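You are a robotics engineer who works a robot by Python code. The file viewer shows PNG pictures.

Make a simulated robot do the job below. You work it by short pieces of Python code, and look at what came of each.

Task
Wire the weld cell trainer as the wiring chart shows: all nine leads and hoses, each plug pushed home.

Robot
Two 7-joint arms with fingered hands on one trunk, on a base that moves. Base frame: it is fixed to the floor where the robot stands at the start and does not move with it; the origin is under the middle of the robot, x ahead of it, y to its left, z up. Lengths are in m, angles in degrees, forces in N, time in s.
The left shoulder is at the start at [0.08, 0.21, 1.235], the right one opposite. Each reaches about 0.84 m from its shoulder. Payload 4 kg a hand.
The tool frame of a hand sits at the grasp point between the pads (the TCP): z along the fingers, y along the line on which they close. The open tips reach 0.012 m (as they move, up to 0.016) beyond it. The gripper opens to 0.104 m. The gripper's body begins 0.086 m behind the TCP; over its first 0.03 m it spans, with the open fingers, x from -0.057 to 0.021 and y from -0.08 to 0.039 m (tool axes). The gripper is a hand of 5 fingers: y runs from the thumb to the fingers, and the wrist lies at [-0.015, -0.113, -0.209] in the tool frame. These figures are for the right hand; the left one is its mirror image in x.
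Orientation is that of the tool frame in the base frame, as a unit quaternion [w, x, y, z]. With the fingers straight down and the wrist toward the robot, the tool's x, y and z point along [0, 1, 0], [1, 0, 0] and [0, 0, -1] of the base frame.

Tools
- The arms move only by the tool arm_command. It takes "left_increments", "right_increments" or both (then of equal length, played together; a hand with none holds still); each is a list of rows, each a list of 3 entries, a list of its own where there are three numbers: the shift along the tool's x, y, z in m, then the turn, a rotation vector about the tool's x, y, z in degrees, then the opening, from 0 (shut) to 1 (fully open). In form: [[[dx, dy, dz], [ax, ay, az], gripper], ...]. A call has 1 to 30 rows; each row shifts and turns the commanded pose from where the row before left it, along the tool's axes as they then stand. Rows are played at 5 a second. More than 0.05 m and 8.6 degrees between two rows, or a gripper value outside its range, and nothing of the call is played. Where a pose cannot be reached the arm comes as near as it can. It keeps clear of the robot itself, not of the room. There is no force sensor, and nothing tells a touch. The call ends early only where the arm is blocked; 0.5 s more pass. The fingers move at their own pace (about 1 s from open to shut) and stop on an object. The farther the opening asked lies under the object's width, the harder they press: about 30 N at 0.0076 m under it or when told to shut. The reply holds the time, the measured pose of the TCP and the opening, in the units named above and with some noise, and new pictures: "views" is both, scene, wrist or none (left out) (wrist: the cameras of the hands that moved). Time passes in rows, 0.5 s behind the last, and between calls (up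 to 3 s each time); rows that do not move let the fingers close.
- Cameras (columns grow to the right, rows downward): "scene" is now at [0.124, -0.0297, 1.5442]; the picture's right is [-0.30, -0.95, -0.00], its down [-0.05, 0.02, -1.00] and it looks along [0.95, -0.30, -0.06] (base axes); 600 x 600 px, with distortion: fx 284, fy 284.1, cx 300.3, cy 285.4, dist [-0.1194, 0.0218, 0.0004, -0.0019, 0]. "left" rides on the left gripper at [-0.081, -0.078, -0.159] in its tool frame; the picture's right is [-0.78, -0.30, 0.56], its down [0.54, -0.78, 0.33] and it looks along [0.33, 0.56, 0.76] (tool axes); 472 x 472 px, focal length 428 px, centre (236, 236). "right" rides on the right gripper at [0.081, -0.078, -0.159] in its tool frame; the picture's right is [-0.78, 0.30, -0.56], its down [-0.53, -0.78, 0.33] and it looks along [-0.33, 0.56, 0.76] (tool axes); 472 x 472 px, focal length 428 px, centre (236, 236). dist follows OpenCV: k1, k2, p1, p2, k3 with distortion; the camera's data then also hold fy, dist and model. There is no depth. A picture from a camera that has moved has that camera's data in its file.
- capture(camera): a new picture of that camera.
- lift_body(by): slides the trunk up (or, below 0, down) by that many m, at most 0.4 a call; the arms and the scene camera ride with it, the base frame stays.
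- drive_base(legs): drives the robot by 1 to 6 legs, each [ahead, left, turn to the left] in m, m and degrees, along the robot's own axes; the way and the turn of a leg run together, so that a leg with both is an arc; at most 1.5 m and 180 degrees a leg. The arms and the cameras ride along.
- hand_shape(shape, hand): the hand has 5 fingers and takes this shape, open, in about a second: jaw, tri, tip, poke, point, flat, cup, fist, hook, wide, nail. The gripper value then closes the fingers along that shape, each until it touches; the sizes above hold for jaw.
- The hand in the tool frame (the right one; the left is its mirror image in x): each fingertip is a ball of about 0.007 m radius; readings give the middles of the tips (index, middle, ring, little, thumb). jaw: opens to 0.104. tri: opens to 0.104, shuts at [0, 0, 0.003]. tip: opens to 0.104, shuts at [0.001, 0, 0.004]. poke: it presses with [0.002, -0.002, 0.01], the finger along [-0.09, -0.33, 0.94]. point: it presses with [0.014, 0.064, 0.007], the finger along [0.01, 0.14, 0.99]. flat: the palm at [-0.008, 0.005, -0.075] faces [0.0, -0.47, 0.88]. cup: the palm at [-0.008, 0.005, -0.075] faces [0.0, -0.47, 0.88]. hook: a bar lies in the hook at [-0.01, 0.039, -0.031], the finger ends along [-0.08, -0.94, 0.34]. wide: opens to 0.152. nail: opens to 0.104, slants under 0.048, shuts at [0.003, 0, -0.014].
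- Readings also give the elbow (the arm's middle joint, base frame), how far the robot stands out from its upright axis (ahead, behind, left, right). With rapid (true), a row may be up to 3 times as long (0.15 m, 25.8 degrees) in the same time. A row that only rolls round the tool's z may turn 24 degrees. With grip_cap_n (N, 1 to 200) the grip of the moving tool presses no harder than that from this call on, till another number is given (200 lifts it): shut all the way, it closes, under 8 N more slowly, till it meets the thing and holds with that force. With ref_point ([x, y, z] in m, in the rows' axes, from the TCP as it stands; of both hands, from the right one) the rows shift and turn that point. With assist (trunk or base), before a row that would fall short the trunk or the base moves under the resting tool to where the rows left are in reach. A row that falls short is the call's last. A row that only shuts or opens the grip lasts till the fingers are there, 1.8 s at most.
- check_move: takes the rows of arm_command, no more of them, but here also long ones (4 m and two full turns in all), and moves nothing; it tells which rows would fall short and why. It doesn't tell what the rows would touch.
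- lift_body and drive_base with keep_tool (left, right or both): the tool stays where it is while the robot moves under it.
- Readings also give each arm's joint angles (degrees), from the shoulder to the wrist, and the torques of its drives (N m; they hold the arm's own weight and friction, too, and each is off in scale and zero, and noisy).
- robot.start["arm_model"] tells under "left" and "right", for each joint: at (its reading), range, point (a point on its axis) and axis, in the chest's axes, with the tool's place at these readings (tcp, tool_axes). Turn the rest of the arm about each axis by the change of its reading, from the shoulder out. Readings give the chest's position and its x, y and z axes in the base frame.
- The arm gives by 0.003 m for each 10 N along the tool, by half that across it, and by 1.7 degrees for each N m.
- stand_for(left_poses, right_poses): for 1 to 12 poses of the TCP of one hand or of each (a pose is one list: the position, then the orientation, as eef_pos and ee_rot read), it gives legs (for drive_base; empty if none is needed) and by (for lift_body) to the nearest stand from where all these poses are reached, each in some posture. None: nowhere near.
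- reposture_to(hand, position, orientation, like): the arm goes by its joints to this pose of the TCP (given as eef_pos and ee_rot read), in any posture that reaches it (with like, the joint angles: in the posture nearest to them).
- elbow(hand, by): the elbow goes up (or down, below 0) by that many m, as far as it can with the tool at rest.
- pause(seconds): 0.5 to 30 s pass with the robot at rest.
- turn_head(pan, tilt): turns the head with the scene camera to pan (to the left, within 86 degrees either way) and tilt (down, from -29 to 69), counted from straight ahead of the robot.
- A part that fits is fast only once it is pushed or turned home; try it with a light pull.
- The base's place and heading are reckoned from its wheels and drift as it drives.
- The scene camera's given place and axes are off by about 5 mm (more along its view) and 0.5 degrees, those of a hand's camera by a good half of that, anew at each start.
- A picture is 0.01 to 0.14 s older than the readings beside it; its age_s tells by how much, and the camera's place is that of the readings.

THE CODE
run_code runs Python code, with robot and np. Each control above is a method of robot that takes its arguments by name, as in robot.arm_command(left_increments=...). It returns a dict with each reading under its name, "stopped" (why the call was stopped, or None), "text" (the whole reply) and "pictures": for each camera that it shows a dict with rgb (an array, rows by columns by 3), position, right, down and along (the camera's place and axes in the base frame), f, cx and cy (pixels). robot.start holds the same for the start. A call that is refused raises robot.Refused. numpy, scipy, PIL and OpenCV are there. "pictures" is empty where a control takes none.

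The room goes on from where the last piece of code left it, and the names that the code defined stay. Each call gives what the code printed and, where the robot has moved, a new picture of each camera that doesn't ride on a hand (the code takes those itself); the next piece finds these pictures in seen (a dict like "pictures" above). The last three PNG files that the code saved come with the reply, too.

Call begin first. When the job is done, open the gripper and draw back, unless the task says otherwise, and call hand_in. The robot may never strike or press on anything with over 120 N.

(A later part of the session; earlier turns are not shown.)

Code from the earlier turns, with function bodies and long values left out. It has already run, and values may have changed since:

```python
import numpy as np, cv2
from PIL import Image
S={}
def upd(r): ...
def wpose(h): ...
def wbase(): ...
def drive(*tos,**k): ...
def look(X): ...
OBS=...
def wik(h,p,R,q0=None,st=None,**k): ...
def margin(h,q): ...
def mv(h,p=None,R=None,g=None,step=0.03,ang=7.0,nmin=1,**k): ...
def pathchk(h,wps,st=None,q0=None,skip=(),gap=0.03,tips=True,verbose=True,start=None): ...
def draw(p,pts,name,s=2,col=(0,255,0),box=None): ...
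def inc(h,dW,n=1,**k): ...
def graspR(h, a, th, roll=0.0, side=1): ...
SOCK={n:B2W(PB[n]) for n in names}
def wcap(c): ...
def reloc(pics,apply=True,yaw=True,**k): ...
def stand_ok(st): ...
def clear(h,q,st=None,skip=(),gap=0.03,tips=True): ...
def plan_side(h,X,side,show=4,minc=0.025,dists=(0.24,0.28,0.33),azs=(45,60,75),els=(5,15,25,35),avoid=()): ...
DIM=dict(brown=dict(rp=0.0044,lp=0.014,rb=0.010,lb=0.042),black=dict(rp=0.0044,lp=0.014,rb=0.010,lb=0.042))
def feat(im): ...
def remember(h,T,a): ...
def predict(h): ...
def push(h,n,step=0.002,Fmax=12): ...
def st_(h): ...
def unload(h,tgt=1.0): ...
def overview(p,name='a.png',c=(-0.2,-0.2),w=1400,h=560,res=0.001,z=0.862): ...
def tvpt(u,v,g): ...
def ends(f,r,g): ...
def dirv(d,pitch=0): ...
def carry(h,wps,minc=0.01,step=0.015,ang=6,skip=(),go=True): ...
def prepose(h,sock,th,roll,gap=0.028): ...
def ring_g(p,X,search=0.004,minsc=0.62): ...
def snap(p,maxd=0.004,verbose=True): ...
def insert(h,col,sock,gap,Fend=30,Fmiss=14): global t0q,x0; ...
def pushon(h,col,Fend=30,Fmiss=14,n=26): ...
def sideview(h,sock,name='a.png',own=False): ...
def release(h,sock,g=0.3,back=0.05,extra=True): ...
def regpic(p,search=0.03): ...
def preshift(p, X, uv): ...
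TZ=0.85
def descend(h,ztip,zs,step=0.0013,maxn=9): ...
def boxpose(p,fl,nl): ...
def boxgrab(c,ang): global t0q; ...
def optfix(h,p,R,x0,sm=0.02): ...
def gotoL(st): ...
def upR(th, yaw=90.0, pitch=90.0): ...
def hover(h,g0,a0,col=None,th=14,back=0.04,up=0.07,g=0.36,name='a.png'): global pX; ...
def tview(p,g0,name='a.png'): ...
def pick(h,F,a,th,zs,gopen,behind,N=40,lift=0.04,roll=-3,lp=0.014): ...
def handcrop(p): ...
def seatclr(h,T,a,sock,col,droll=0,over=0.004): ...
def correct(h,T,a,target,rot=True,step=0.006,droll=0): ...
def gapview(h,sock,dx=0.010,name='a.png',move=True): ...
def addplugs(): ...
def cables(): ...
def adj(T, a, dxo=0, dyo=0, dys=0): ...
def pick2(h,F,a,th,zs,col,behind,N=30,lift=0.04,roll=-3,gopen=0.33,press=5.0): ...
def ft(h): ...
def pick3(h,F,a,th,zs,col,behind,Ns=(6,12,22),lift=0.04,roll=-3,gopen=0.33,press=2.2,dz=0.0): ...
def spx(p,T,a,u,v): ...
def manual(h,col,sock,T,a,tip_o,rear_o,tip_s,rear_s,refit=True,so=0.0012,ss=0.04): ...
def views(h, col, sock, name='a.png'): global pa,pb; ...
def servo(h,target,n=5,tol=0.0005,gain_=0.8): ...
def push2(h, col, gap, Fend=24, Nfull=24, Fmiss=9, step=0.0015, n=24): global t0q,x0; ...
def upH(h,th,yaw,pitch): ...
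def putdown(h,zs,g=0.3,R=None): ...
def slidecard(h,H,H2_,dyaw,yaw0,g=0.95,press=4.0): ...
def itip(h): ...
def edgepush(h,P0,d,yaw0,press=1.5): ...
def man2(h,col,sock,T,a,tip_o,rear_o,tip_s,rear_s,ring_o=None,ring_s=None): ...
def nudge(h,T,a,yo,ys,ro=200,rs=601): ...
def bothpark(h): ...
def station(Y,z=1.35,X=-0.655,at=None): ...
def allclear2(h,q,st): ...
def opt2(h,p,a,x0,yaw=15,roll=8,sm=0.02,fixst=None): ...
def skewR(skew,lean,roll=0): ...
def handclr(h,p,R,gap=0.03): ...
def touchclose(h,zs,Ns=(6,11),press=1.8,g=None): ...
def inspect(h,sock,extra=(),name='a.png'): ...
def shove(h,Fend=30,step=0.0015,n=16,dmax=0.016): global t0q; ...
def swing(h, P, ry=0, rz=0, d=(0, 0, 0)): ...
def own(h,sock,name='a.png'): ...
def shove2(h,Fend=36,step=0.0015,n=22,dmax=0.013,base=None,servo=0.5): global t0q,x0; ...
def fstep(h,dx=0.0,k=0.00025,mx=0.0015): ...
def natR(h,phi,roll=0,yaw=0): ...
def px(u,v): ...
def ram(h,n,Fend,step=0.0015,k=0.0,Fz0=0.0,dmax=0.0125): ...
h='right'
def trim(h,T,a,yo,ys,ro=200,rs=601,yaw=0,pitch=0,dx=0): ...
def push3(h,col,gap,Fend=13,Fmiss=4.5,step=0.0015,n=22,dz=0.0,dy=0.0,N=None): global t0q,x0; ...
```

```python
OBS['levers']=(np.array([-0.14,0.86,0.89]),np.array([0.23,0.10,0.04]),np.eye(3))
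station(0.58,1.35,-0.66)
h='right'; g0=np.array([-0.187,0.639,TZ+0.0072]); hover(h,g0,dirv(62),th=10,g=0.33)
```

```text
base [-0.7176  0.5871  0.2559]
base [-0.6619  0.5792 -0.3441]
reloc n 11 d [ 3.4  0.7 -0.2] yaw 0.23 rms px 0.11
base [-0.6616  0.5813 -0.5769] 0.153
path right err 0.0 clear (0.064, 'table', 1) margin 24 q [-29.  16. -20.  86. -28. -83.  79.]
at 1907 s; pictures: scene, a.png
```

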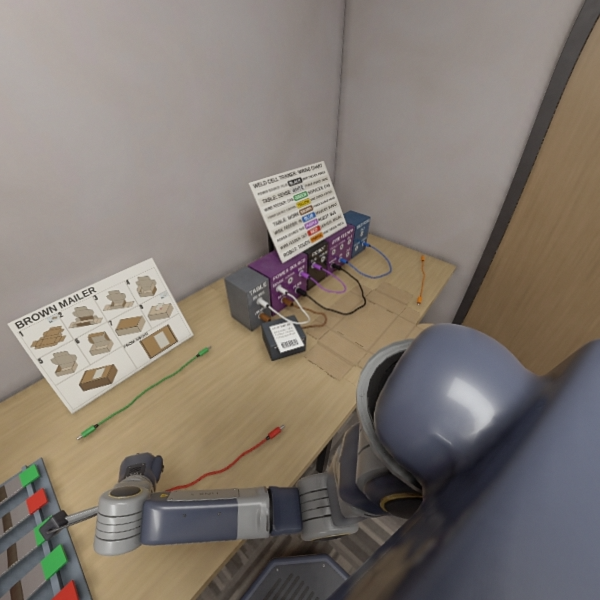

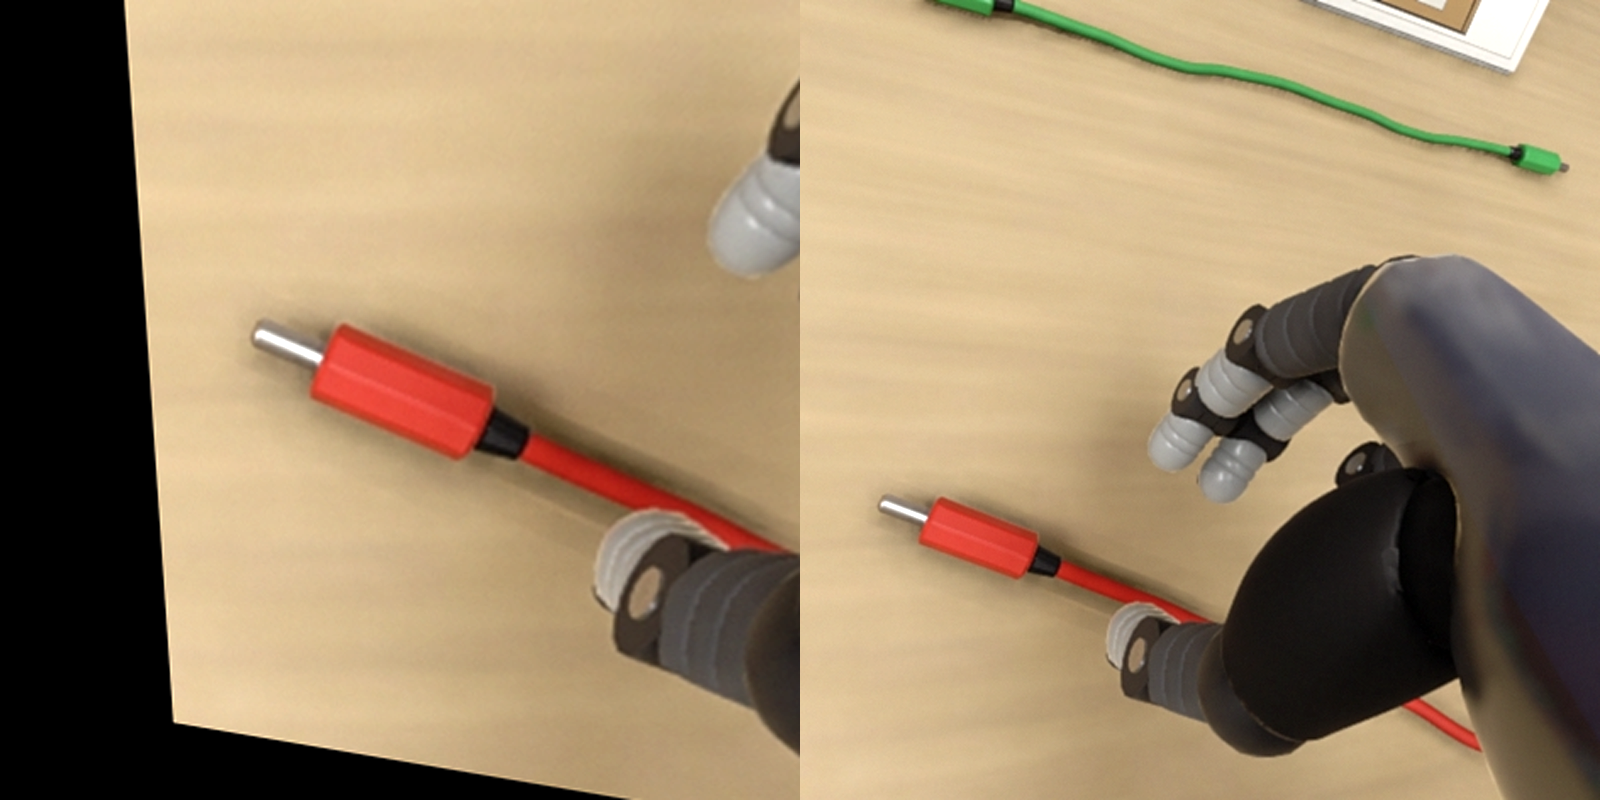

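```python
DIM['red']={'rp':0.0026,'lp':0.015,'rb':0.0078,'lb':0.034}
F_,a_=ends((325,360),(481,424),g0)
pick3(h,F_,a_,10,TZ,'red',0.021,Ns=(6,10),press=2.2,roll=-3)
st2=(-0.84,0.58,0,1.35)
w1=(np.array([-0.25,0.48,1.07]),upH(h,10,45,30)); e,w,q=pathchk(h,[w1],start=wpose(h),skip=('table',))
q2,e=wik(h,*w1,q,st2); print(e,q2.round(0))
w2=(np.array([-0.28,0.34,1.31]),upH(h,10,15,65)); pathchk(h,[w2],st=st2,q0=q2,start=w1);
```

```text
front [-0.1791  0.6539  0.8572] len 0.0337 dir 67.7
path right err 0.0 clear (0.101, 'levers', 8) margin 36 q [-30.  18. -21.  76. -30. -73.  80.]
0.8615|0.4 0.8610|1.2 0.8596|-0.0 0.8597|0.5 0.8592|-0.5 0.8576|-3.0 tips [0.8603 0.8585 0.8576]
6 0.0123 [[8.4, 12.8, 3.8], [-7.6, 12.5, 4.4], [-0.3, -12.7, 1.8]] [0.8618 0.8583 0.8608] [-2.1  0.2 -2.3]
10 0.01 [[8.2, 11.6, 4.4], [-8.9, 12.3, 4.7], [-0.3, -12.7, 1.8]] [0.8612 0.8579 0.8608] [-1.3  0.6 -3.2]
lifted 0.0099 [[8.2, 11.6, 4.4], [-8.9, 12.3, 4.7], [-0.3, -12.7, 1.8]]
path right err 0.0 clear (0.118, 'levers', 8) margin 16 q [-19. -13. -11. 131. -29. -72.  84.]
0.00016432167415195604 [-13.  19.  -3.  99. -16. -69.  74.]
path right err 0.0 clear (0.221, 'table', 1) margin 24 q [-10.  28.   4. 123. -30. -76.  93.]
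at 1918 s; pictures: scene, a.png
```

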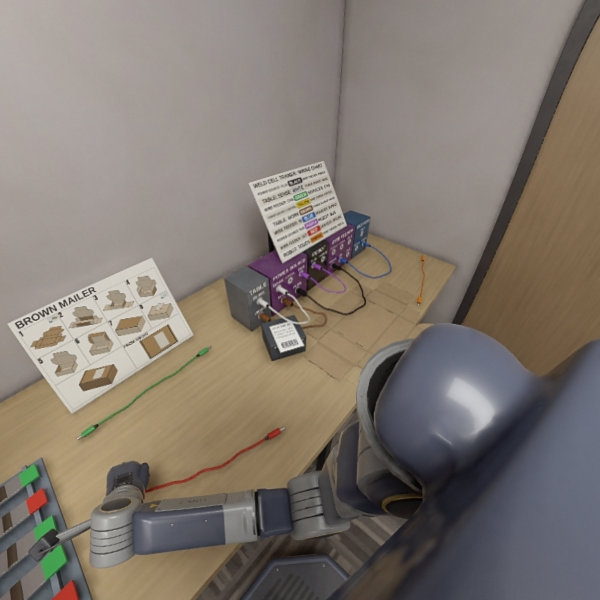

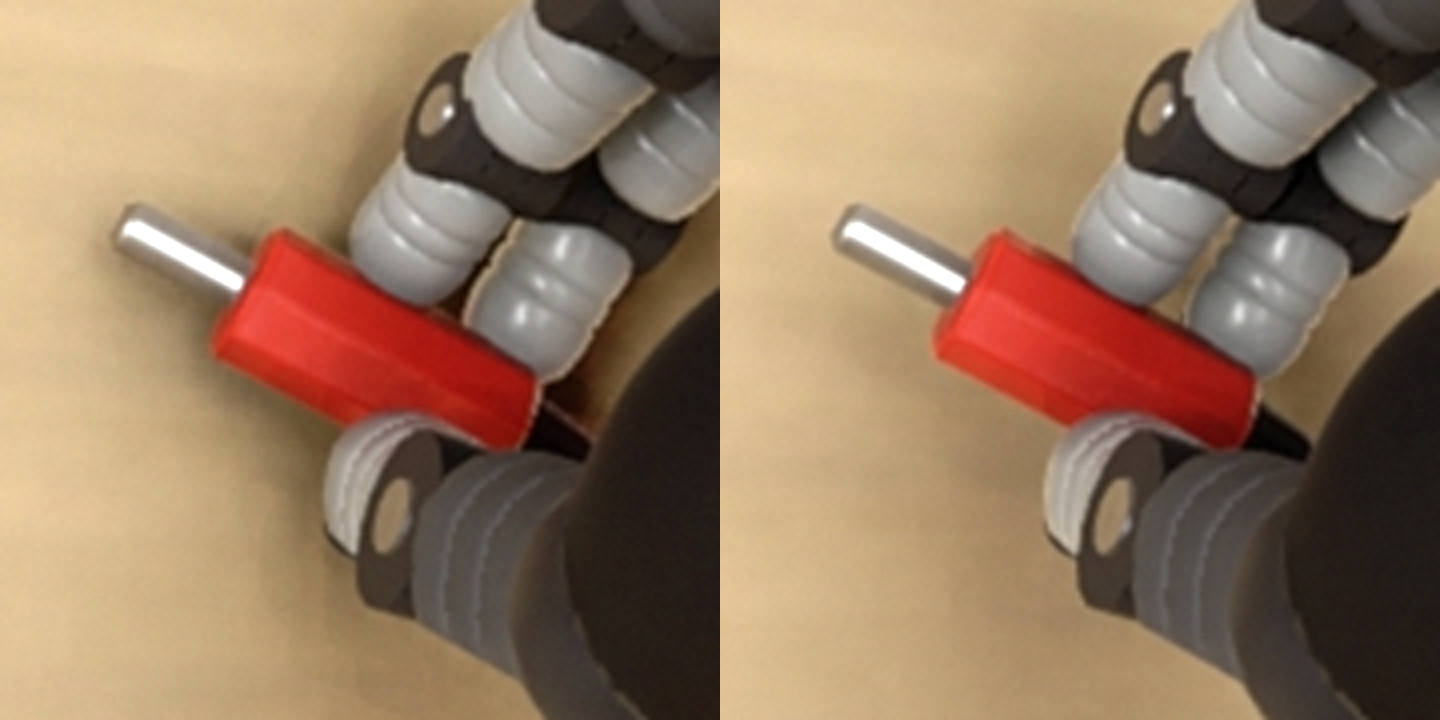

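```python
carry(h,[w1],skip=('table',),step=0.012,ang=4); print(ft(h)); A=handcrop(wcap(h))
drive([-0.84,0.58,0],keep_tool='right'); print(ft(h),wpose(h)[0]); B=handcrop(wcap(h))
Image.fromarray(np.hstack([A,B])).save('a.png'); look([-0.27,0.4,0.95]);
```

```text
path right err 0.0 clear (0.118, 'levers', 8) margin 16 q [-19. -13. -11. 131. -29. -72.  84.]
end err [ 0.9 -1.1  1.1] 0.4 width 0.0107 [-18.8, -12.9, -10.8, 130.8, -28.7, -72.1, 83.9]
[[8.2, 11.6, 4.4], [-8.9, 12.3, 4.7], [-0.3, -12.7, 1.8]]
base [-0.8411  0.5745  0.1231]
[[8.2, 11.6, 4.4], [-8.9, 12.3, 4.7], [-0.3, -12.7, 1.8]] [-0.2477  0.4793  1.0692]
at 1928 s; pictures: scene, a.png
```

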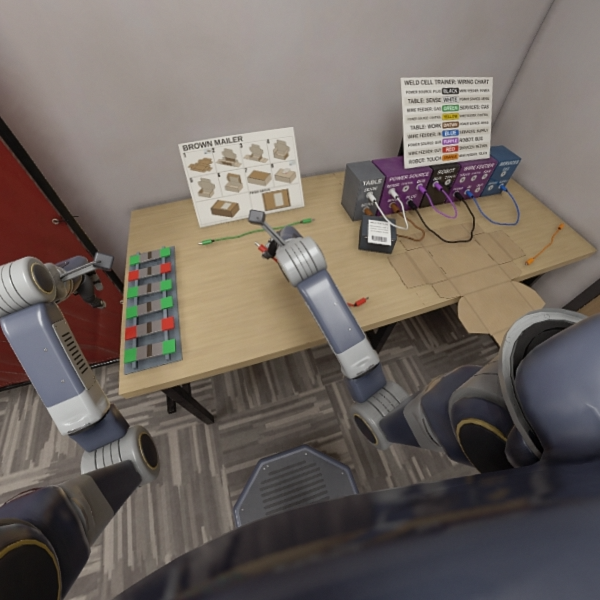

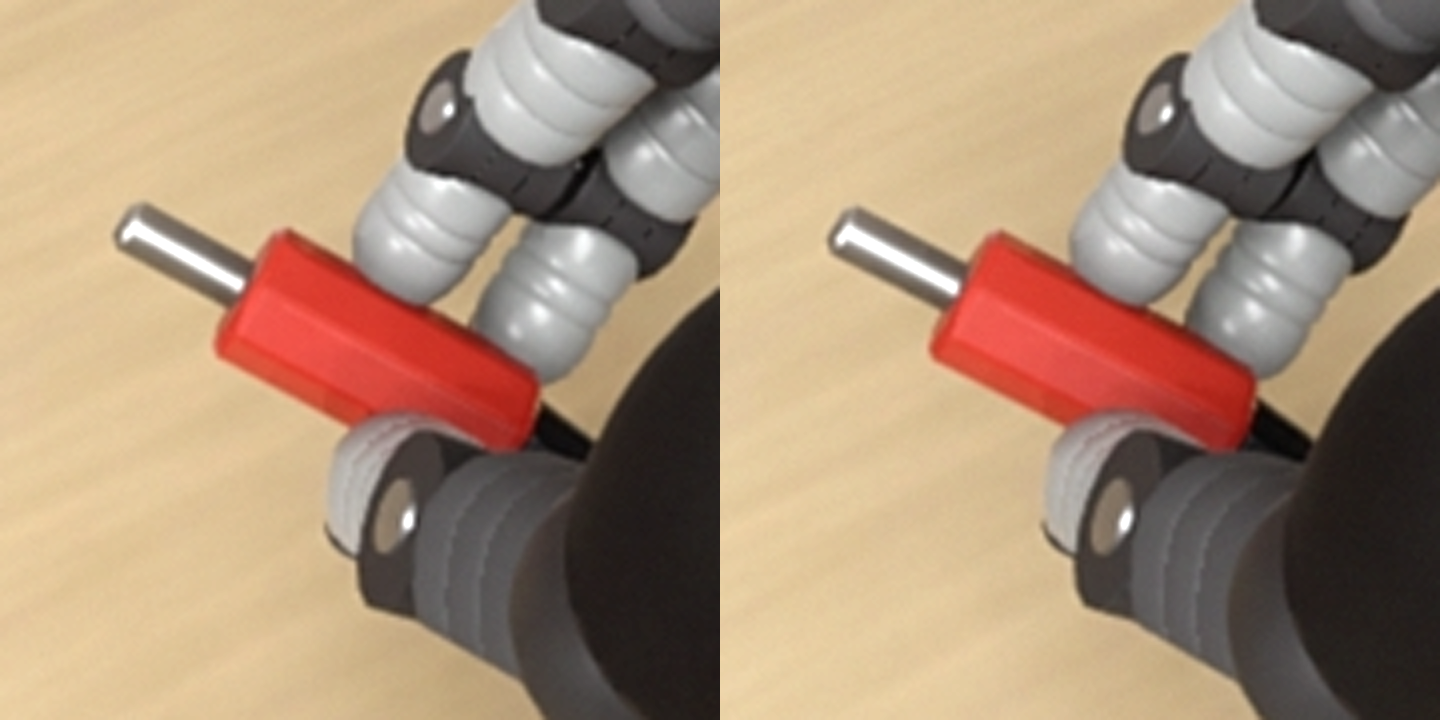

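```python
carry(h,[w2],skip=('table',),step=0.012,ang=4); upd(robot.pause(seconds=1.0)); print(ft(h)); A=handcrop(wcap(h))
p=look([-0.28,0.33,1.0]); Image.fromarray(A).save('a.png'); draw(p,[[-0.28,0.33,TZ],wpose(h)[0]],'b.png',s=2);
```

```text
path right err 0.0 clear (0.215, 'other', 21) margin 24 q [ -9.  28.   3. 123. -30. -76.  94.]
end err [-0.2  0.7  0.9] 0.2 width 0.0103 [-10.1, 28.2, 3.6, 124.2, -30.7, -77.0, 93.5]
[[8.2, 11.6, 4.4], [-8.9, 12.3, 4.7], [-0.3, -12.7, 1.8]]
at 1937 s; pictures: scene, a.png, b.png
```

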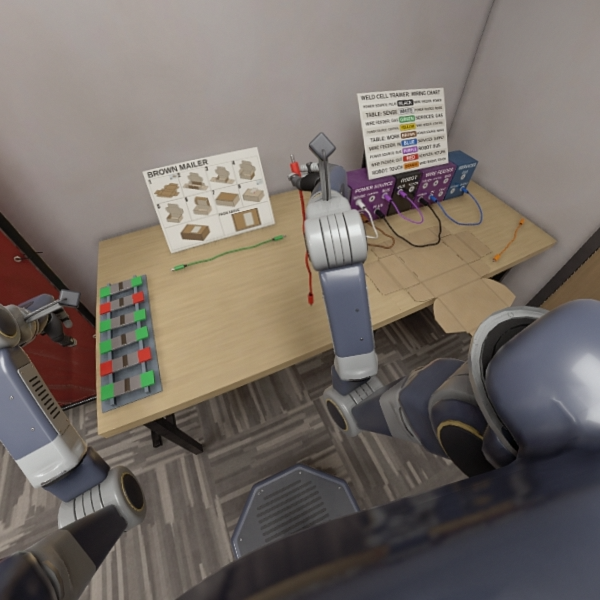

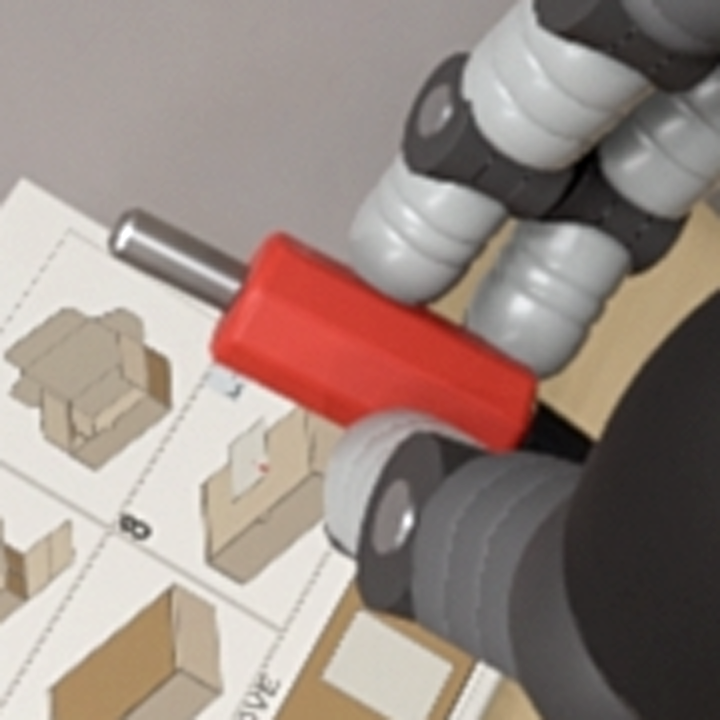

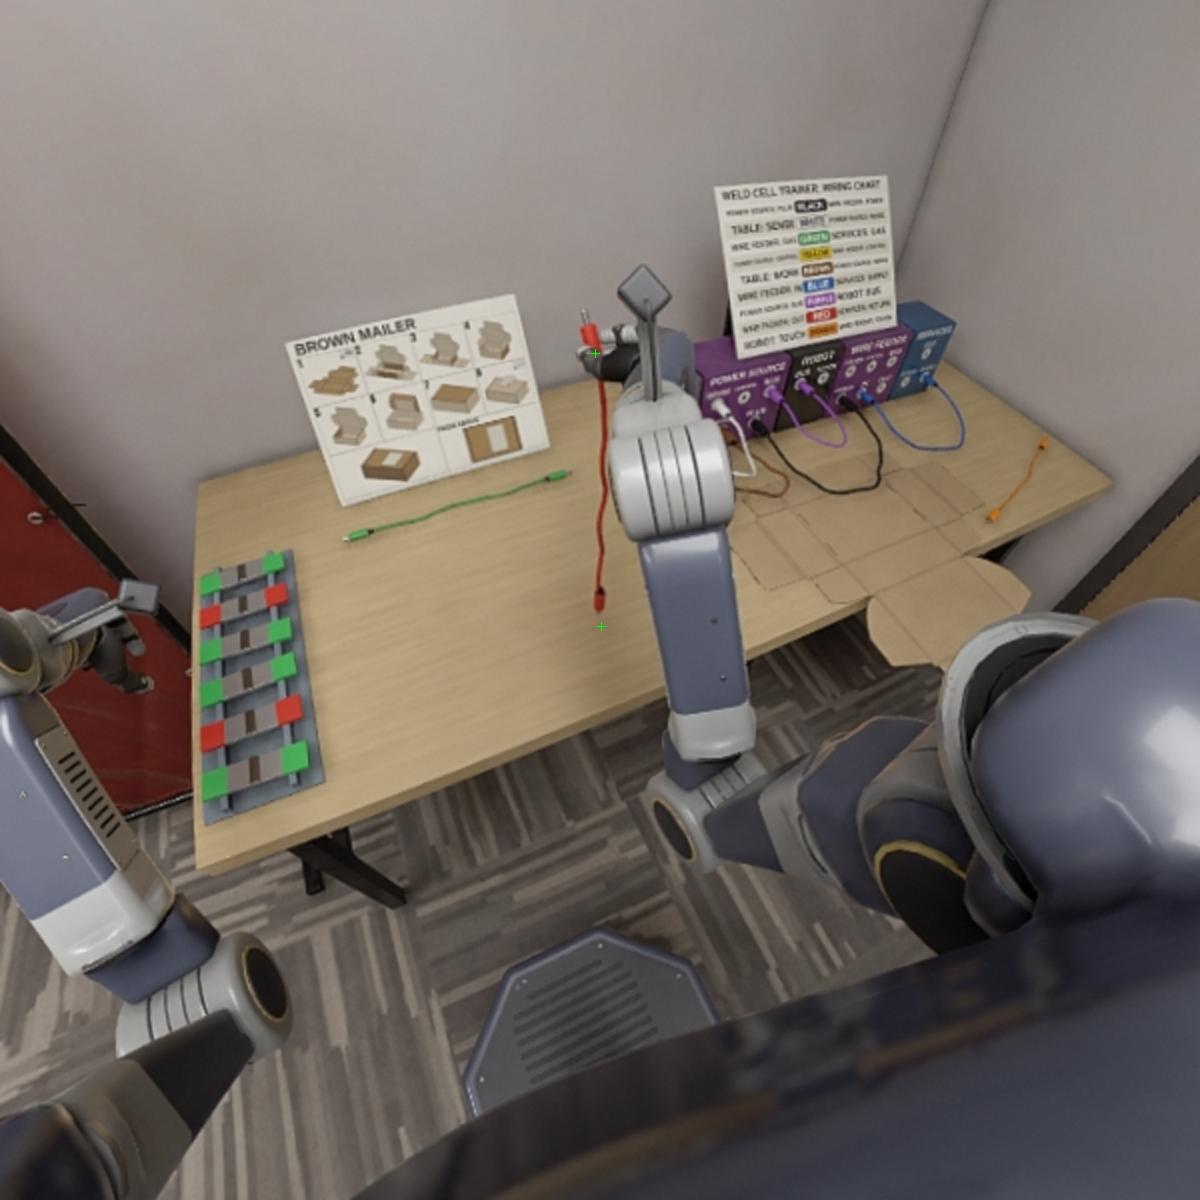

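```python
drive([-0.835,-0.125,0]); upd(robot.pause(seconds=2.0))
p=look([-0.1,-0.35,0.95]); reloc([p]); print(wbase(),wpose(h)[0],ft(h)); p=wcap('scene')
draw(p,[np.r_[wpose(h)[0][:2],TZ]],'b.png',s=2); Image.fromarray(handcrop(wcap(h))).save('a.png')
```

```text
base [-0.828  -0.1271  0.8231]
reloc n 8 d [ 3.6  9.4 -0.1] yaw 0.09 rms px 1.48
[-0.8311 -0.1351  0.7296] [-0.2724 -0.3615  1.3108] [[8.2, 11.6, 4.4], [-8.9, 12.3, 4.7], [0.3, -12.9, 3.7]]
at 1949 s; pictures: scene, b.png, a.png
```

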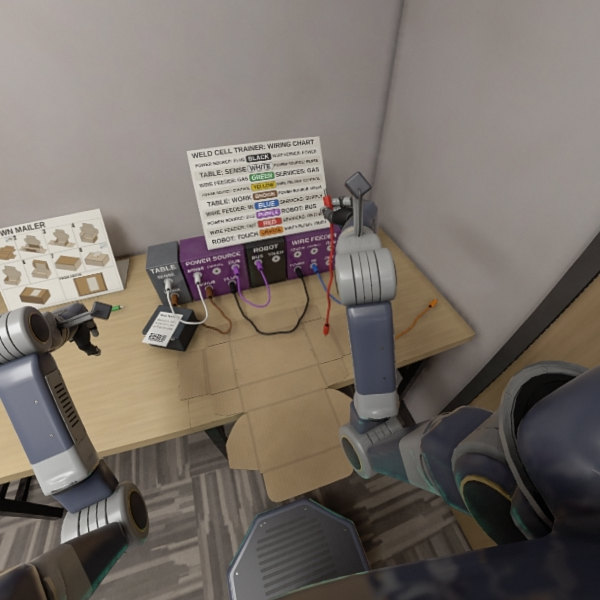

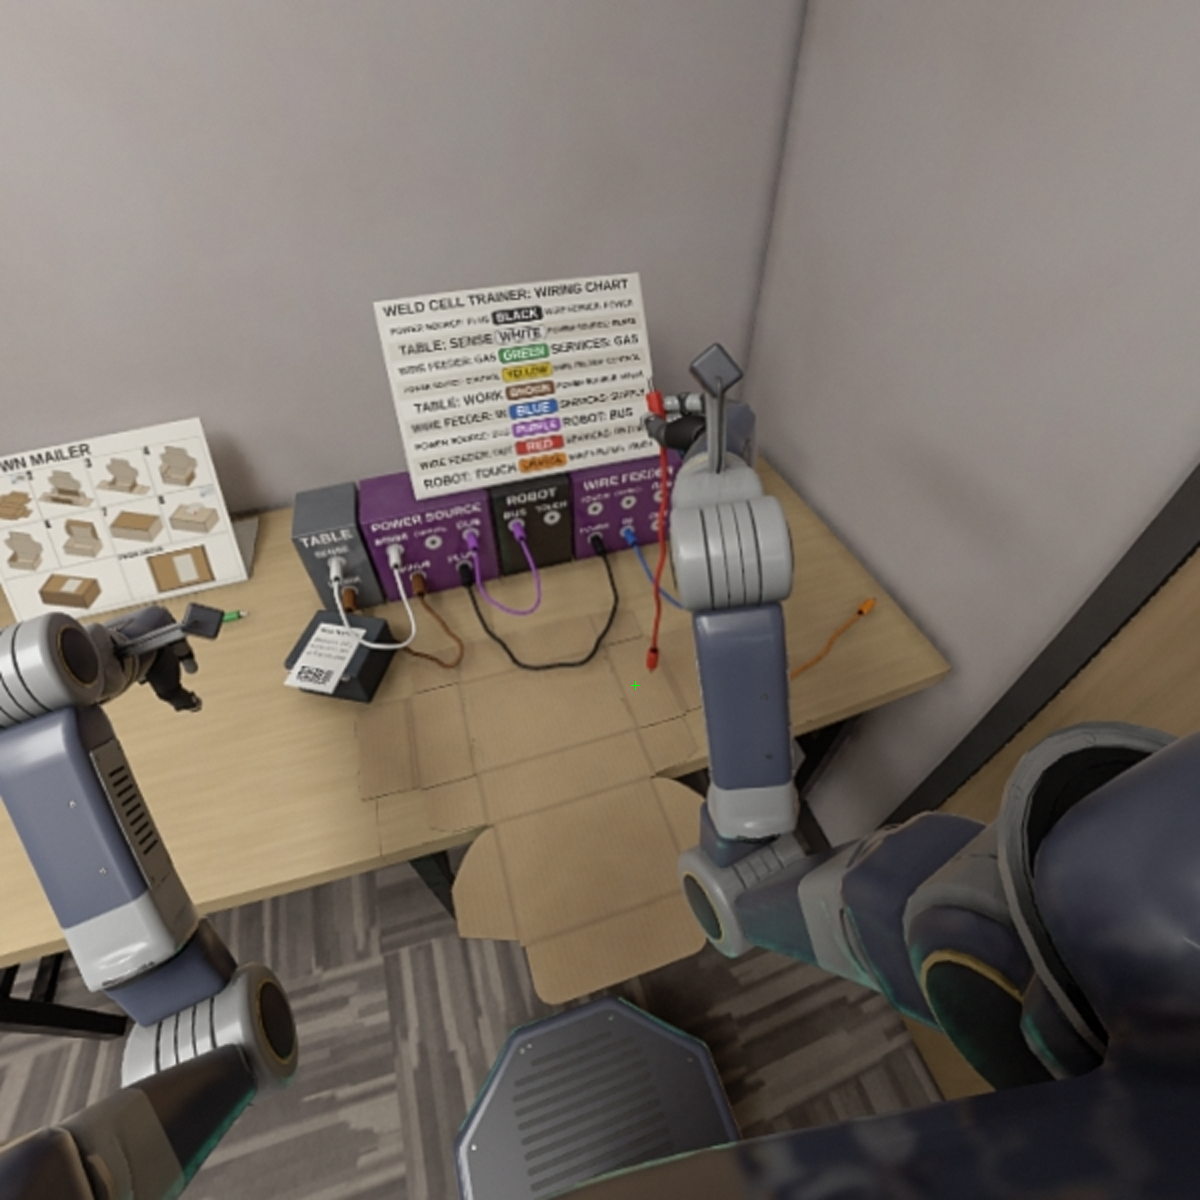

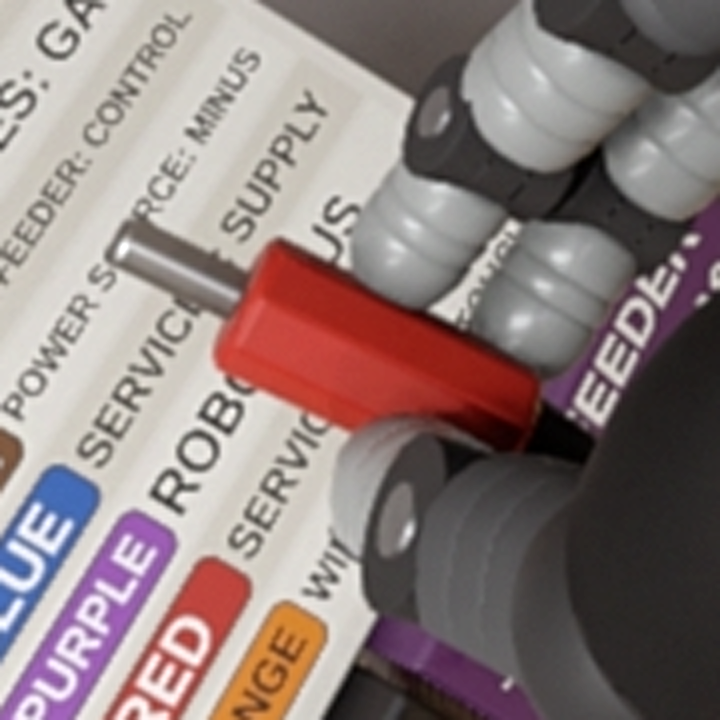

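```python
wps=[(np.array([-0.275,-0.362,1.258]),upH(h,10,15,65)),(np.array([-0.245,-0.405,1.205]),upH(h,10,10,58)),(np.array([-0.19,-0.48,1.08]),upH(h,10,0,35))]
carry(h,wps,skip=('table',),step=0.01,ang=4); print(ft(h))
Image.fromarray(handcrop(wcap(h))).save('a.png'); p=look([-0.2,-0.4,0.87]); overview(p,'b.png',c=(-0.2,-0.42),w=1100,h=700,res=0.0008);
```

```text
path right err 0.0 clear (0.15, 'card', 46) margin 24 q [ -2.  31.   9.  83. -39. -68.  98.]
end err [-2.   1.7 -0.4] 0.4 width 0.0098 [-2.2, 29.7, 9.7, 84.5, -38.7, -68.8, 97.2]
[[8.2, 11.4, 3.7], [-8.9, 12.3, 4.7], [-0.4, -12.2, 3.2]]
at 1957 s; pictures: scene, a.png, b.png
```

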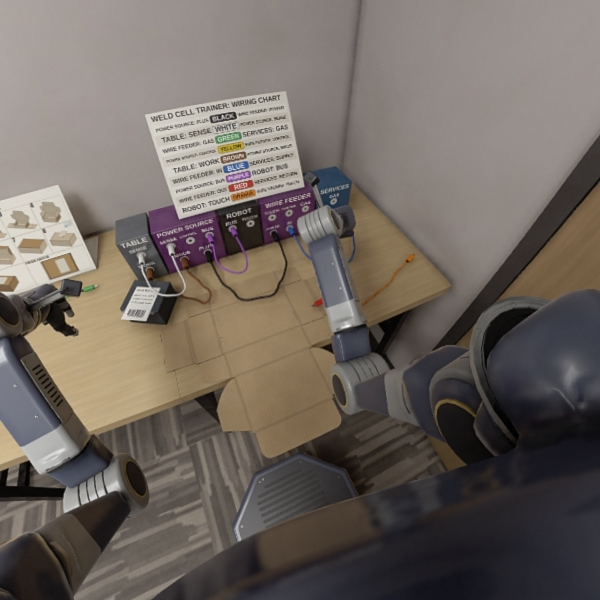

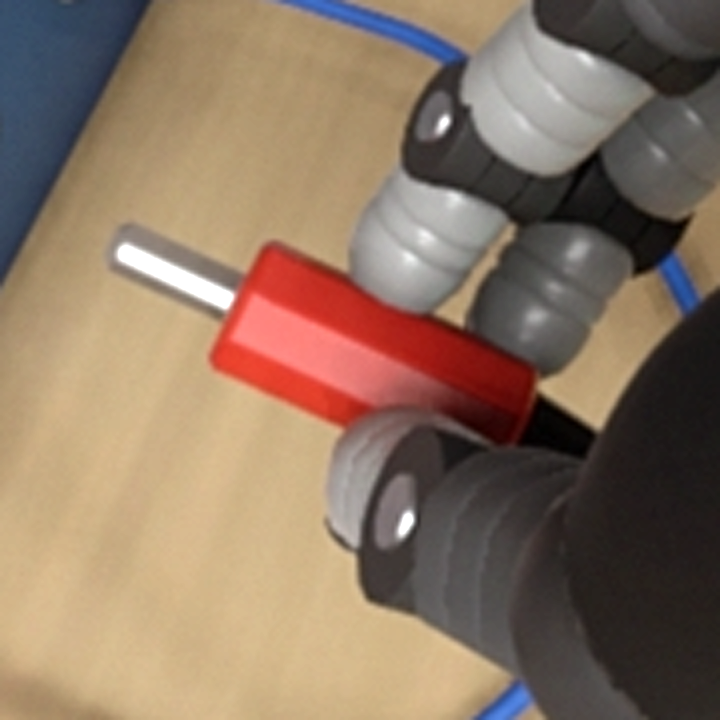

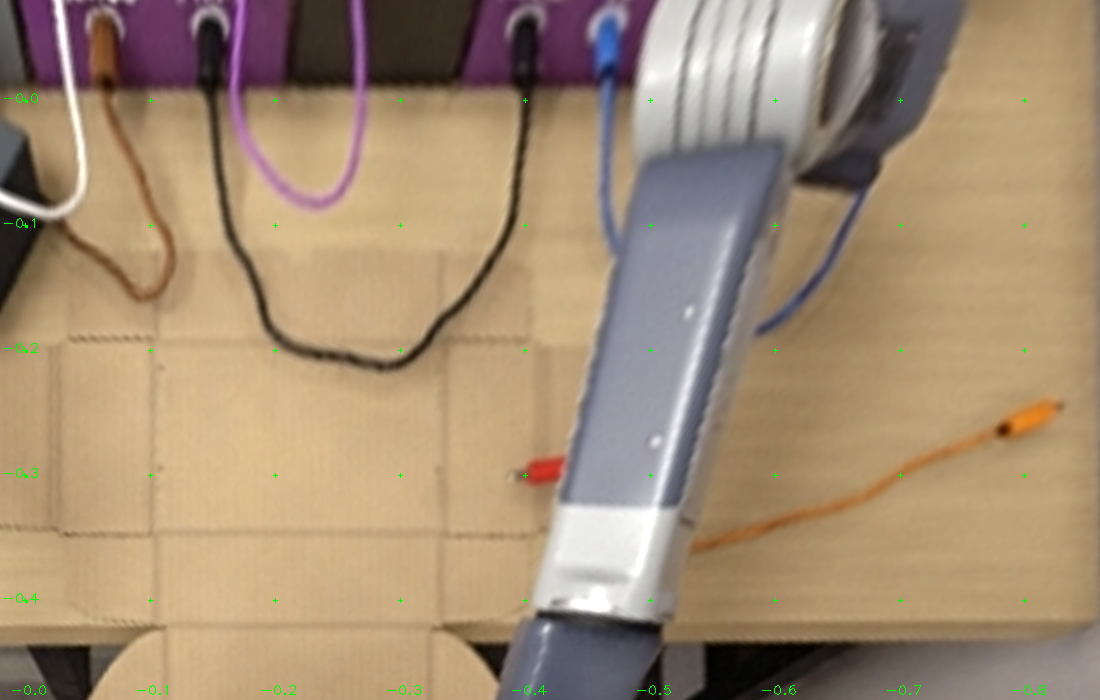

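```python
drive([-0.70,-0.27,0],keep_tool='right'); drive([-0.657,-0.29,0],keep_tool='right')
p=look([0,-0.3,0.93]); reloc([p]); print(wbase(),wpose(h)[0],ft(h),S[h+'_joint angles'])
pi_,Ri=prepose(h,'S_RETURN',10,15,gap=0.04)
carry(h,[(np.array([-0.14,-0.54,0.98]),upH(h,10,0,15)),(pi_+[-0.025,0.005,0.015],Ri),(pi_,Ri)],skip=('table','card'),step=0.01,ang=4)
print(ft(h))
sv=plan_side('left',SOCK['S_RETURN']-[0.03,0,0],1,avoid=cables(),els=(15,25),azs=(50,60,70),minc=0.028)
Image.fromarray(handcrop(wcap(h))).save('a.png')
```

```text
base [-0.702  -0.2683  0.0296]
base [-0.6566 -0.2843 -0.0704]
reloc n 10 d [-0.4  2.   0.1] yaw 0.29 rms px 0.08
[-0.6555 -0.283  -0.3613] [-0.193  -0.4753  1.08  ] [[9.7, 10.4, 2.7], [-8.9, 12.3, 4.7], [0.4, -12.8, 2.8]] [-26.9, 6.1, -4.0, 114.3, -53.9, -97.8, 117.6]
path right err 0.0001 clear (0.011, 'pl_S_SUPPLY', 3) margin 19 q [ -1.  39.  13.  53. -29. -80.  87.]
end err [-0.3  0.6 -0.7] 0.1 width 0.0109 [-1.5, 37.9, 12.6, 54.6, -28.6, -80.1, 87.2]
[[9.7, 10.4, 2.7], [-9.0, 12.4, 2.8], [0.4, -12.8, 2.8]]
4.8 (0.33, 60, 15, 160) [  1.  46. -82.  61.  15.  -5. -92.] (0.03, 'other', 1)
5.01 (0.33, 50, 15, -180) [-68.  26.  35.  60.  26. -14. 171.] (0.031, 'other', 1)
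5.05 (0.33, 50, 15, 100) [ -0.  42. -65.  57.  50.  -8. -78.] (0.032, 'other', 15)
5.05 (0.33, 60, 15, 140) [   3.   54.  -89.   58.   53.   -1. -101.] (0.033, 'other', 15)
at 1971 s; pictures: scene, a.png
```

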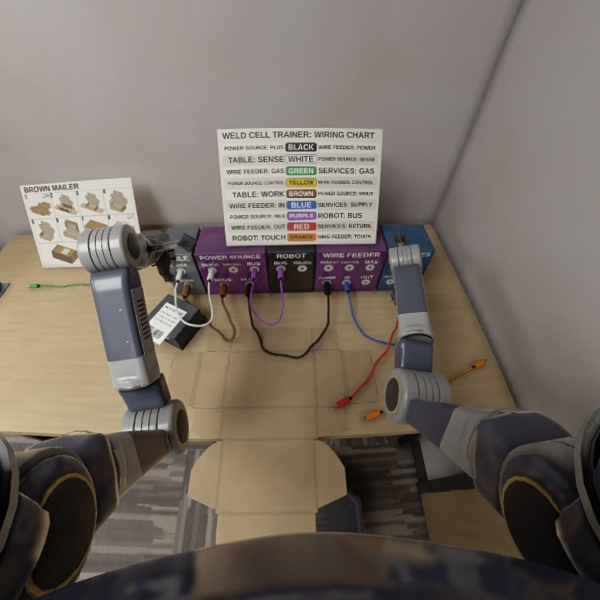

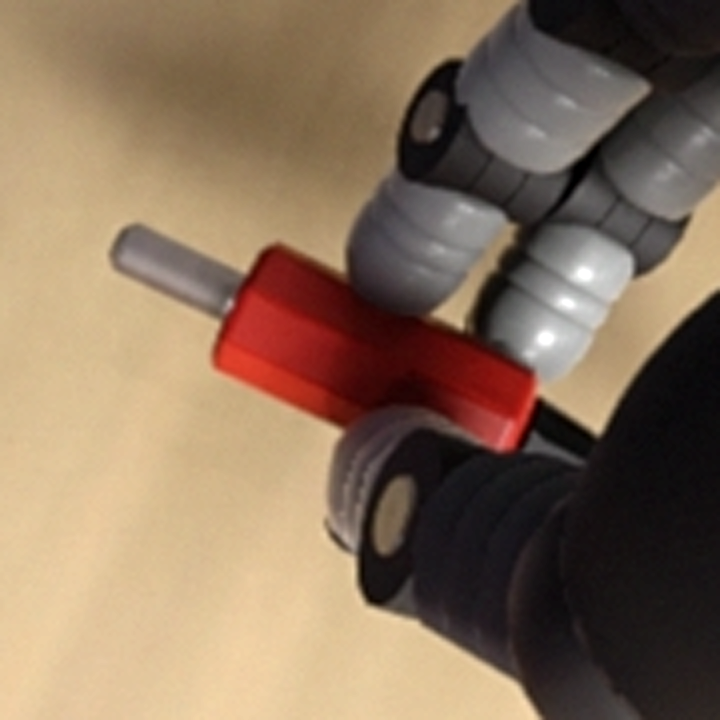

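```python
mv('left',sv[0][4],sv[0][5],g=0.3)
T,a=views(h,'red','S_RETURN')
```

```text
snap right ['S_GAS', 'S_RETURN'] 1 [ 1.3 -0.   0.9] [ 0.   -0.11  0.04] res px 0.21
snap left ['F_GAS', 'S_GAS', 'S_RETURN', 'S_SUPPLY'] 0 [ 0.8 -1.3  0.1] [-0.05  0.01 -0.01] res px 0.13
pred tip-socket [-42.1  -1.6  -0.4]
at 1977 s; pictures: scene, a.png
```

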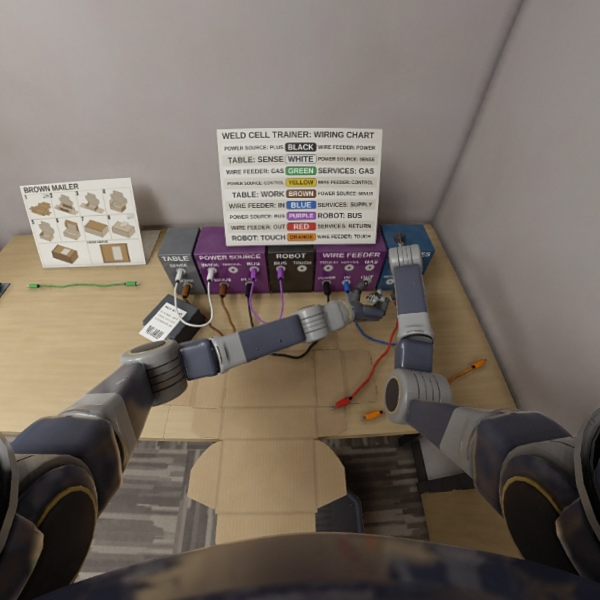

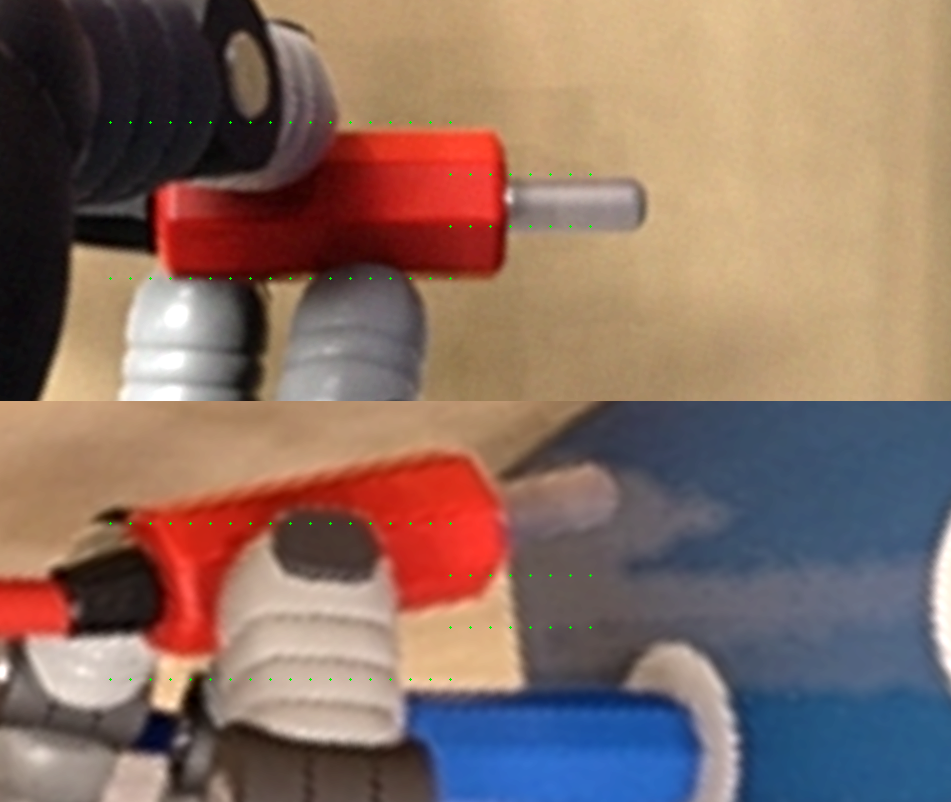

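```python
T,a=man2(h,'red','S_RETURN',T,a,(645,205),(157,205),(615,492),(145,588))
for dr in (0,-8): seatclr(h,T,a,'S_RETURN','red',droll=dr)
correct(h,T,a,SOCK['S_RETURN']-[0.012,0,0],droll=-8)
T,a=views(h,'red','S_RETURN')
```

```text
len 0.0501 res px 0.6 0.2 tip-socket [-38.1  -2.  -12.1] yaw,pitch [ -1.4 -12.1]
droll 0 err 0.0 [ -1.  39.  12.  50. -28. -65.  91.] {'chart': (0.054, 21), 'trainer': (0.011, 3), 'table': (0.054, 4)} (0.007, 'pl_S_SUPPLY', 4)
droll -8 err 0.0 [ -2.  39.   9.  49. -36. -65.  98.] {'chart': (0.043, 21), 'trainer': (0.011, 3), 'table': (0.058, 4)} (0.01, 'pl_S_SUPPLY', 4)
snap right ['S_GAS', 'S_RETURN'] 0 [1.2 0.  0.8] [ 0.01 -0.   -0.02] res px 0.05
snap left ['F_GAS', 'S_GAS', 'S_RETURN'] 0 [ 0.8 -1.6 -1.1] [0.03 0.05 0.02] res px 0.14
pred tip-socket [-10.8   1.1   0.6]
at 1979 s; pictures: scene, a.png
```

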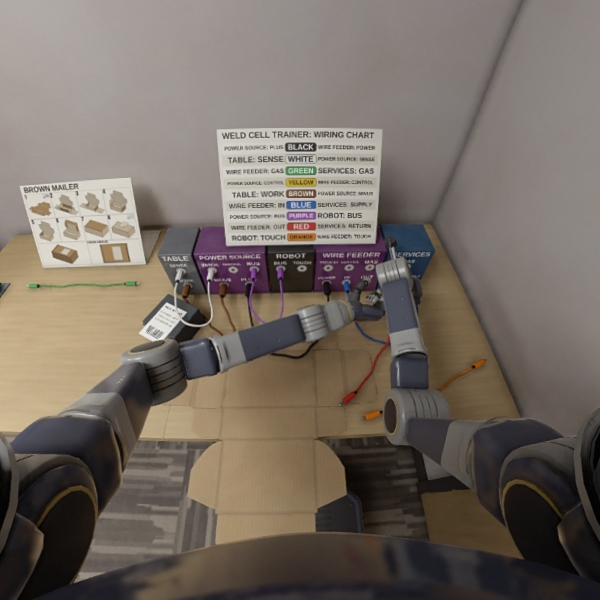

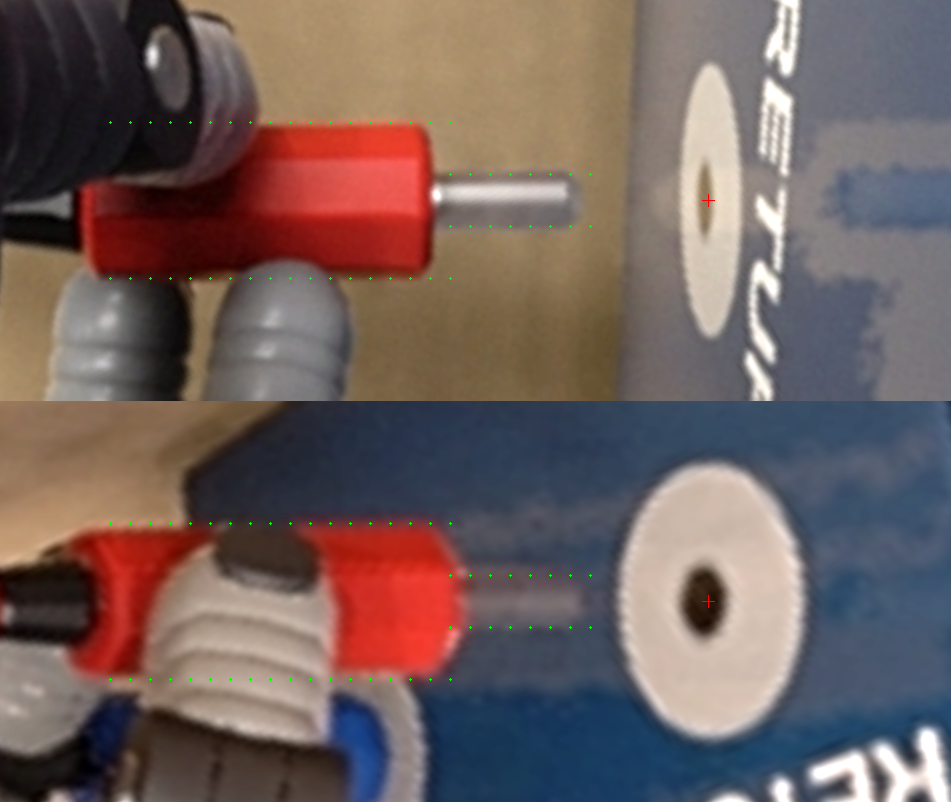

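```python
inc(h,[0.010,0,0.0003],3)
T,a=views(h,'red','S_RETURN')
```

```text
snap right ['S_GAS', 'S_RETURN'] 0 [ 1.1 -0.4  0.2] [ 0.02  0.01 -0.02] res px 0.08
snap left ['F_GAS', 'S_GAS', 'S_RETURN'] 0 [ 0.9 -1.6 -1.1] [0.03 0.05 0.02] res px 0.14
pred tip-socket [-1.5  1.3  0.8]
at 1980 s; pictures: scene, a.png
```

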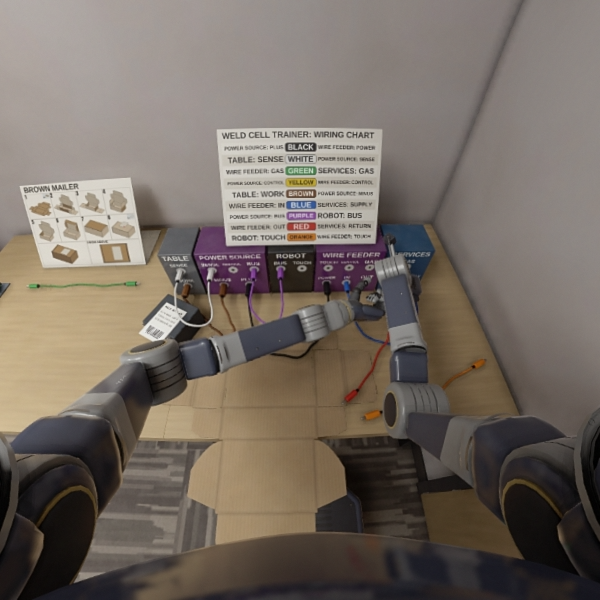

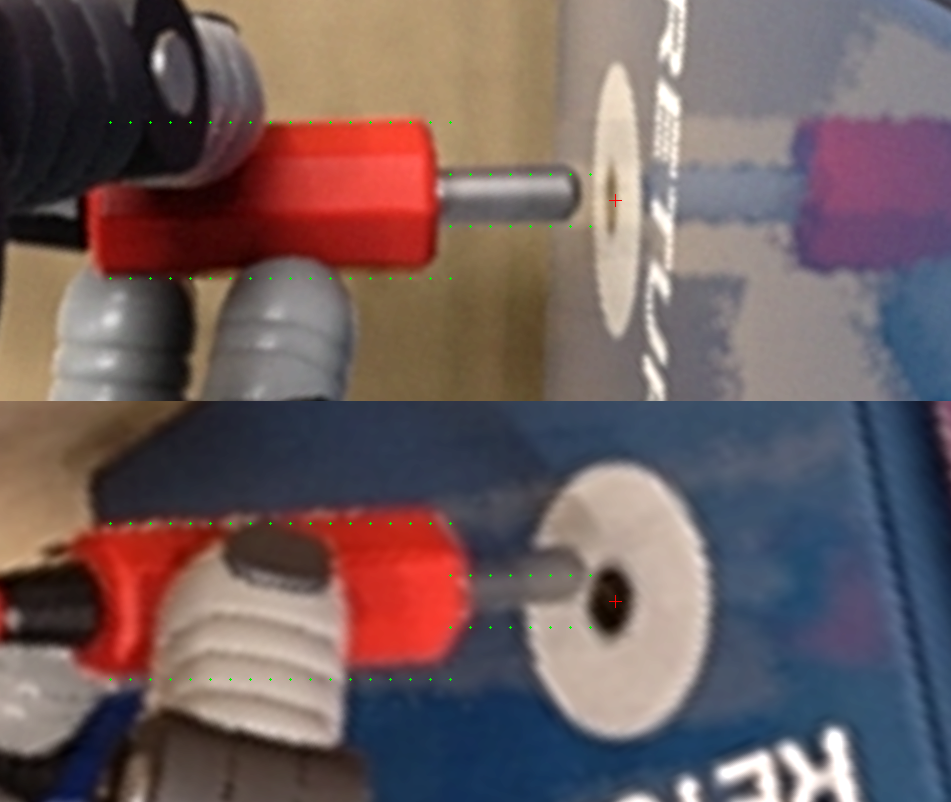

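```python
trim(h,T-[0.002,0,0],a,193,574,ro=200,rs=601,yaw=0.8,pitch=-3.3)
T,a=views(h,'red','S_RETURN')
```

```text
off [ 0.   -0.07 -2.84]
snap right ['S_GAS', 'S_RETURN'] 0 [ 1.5 -0.8 -0.2] [ 0.03  0.01 -0.02] res px 0.09
snap left ['F_GAS', 'S_GAS', 'S_RETURN'] 0 [ 0.8 -1.6 -1. ] [0.03 0.05 0.02] res px 0.14
pred tip-socket [-1.9  1.5  4. ]
at 1980 s; pictures: scene, a.png
```

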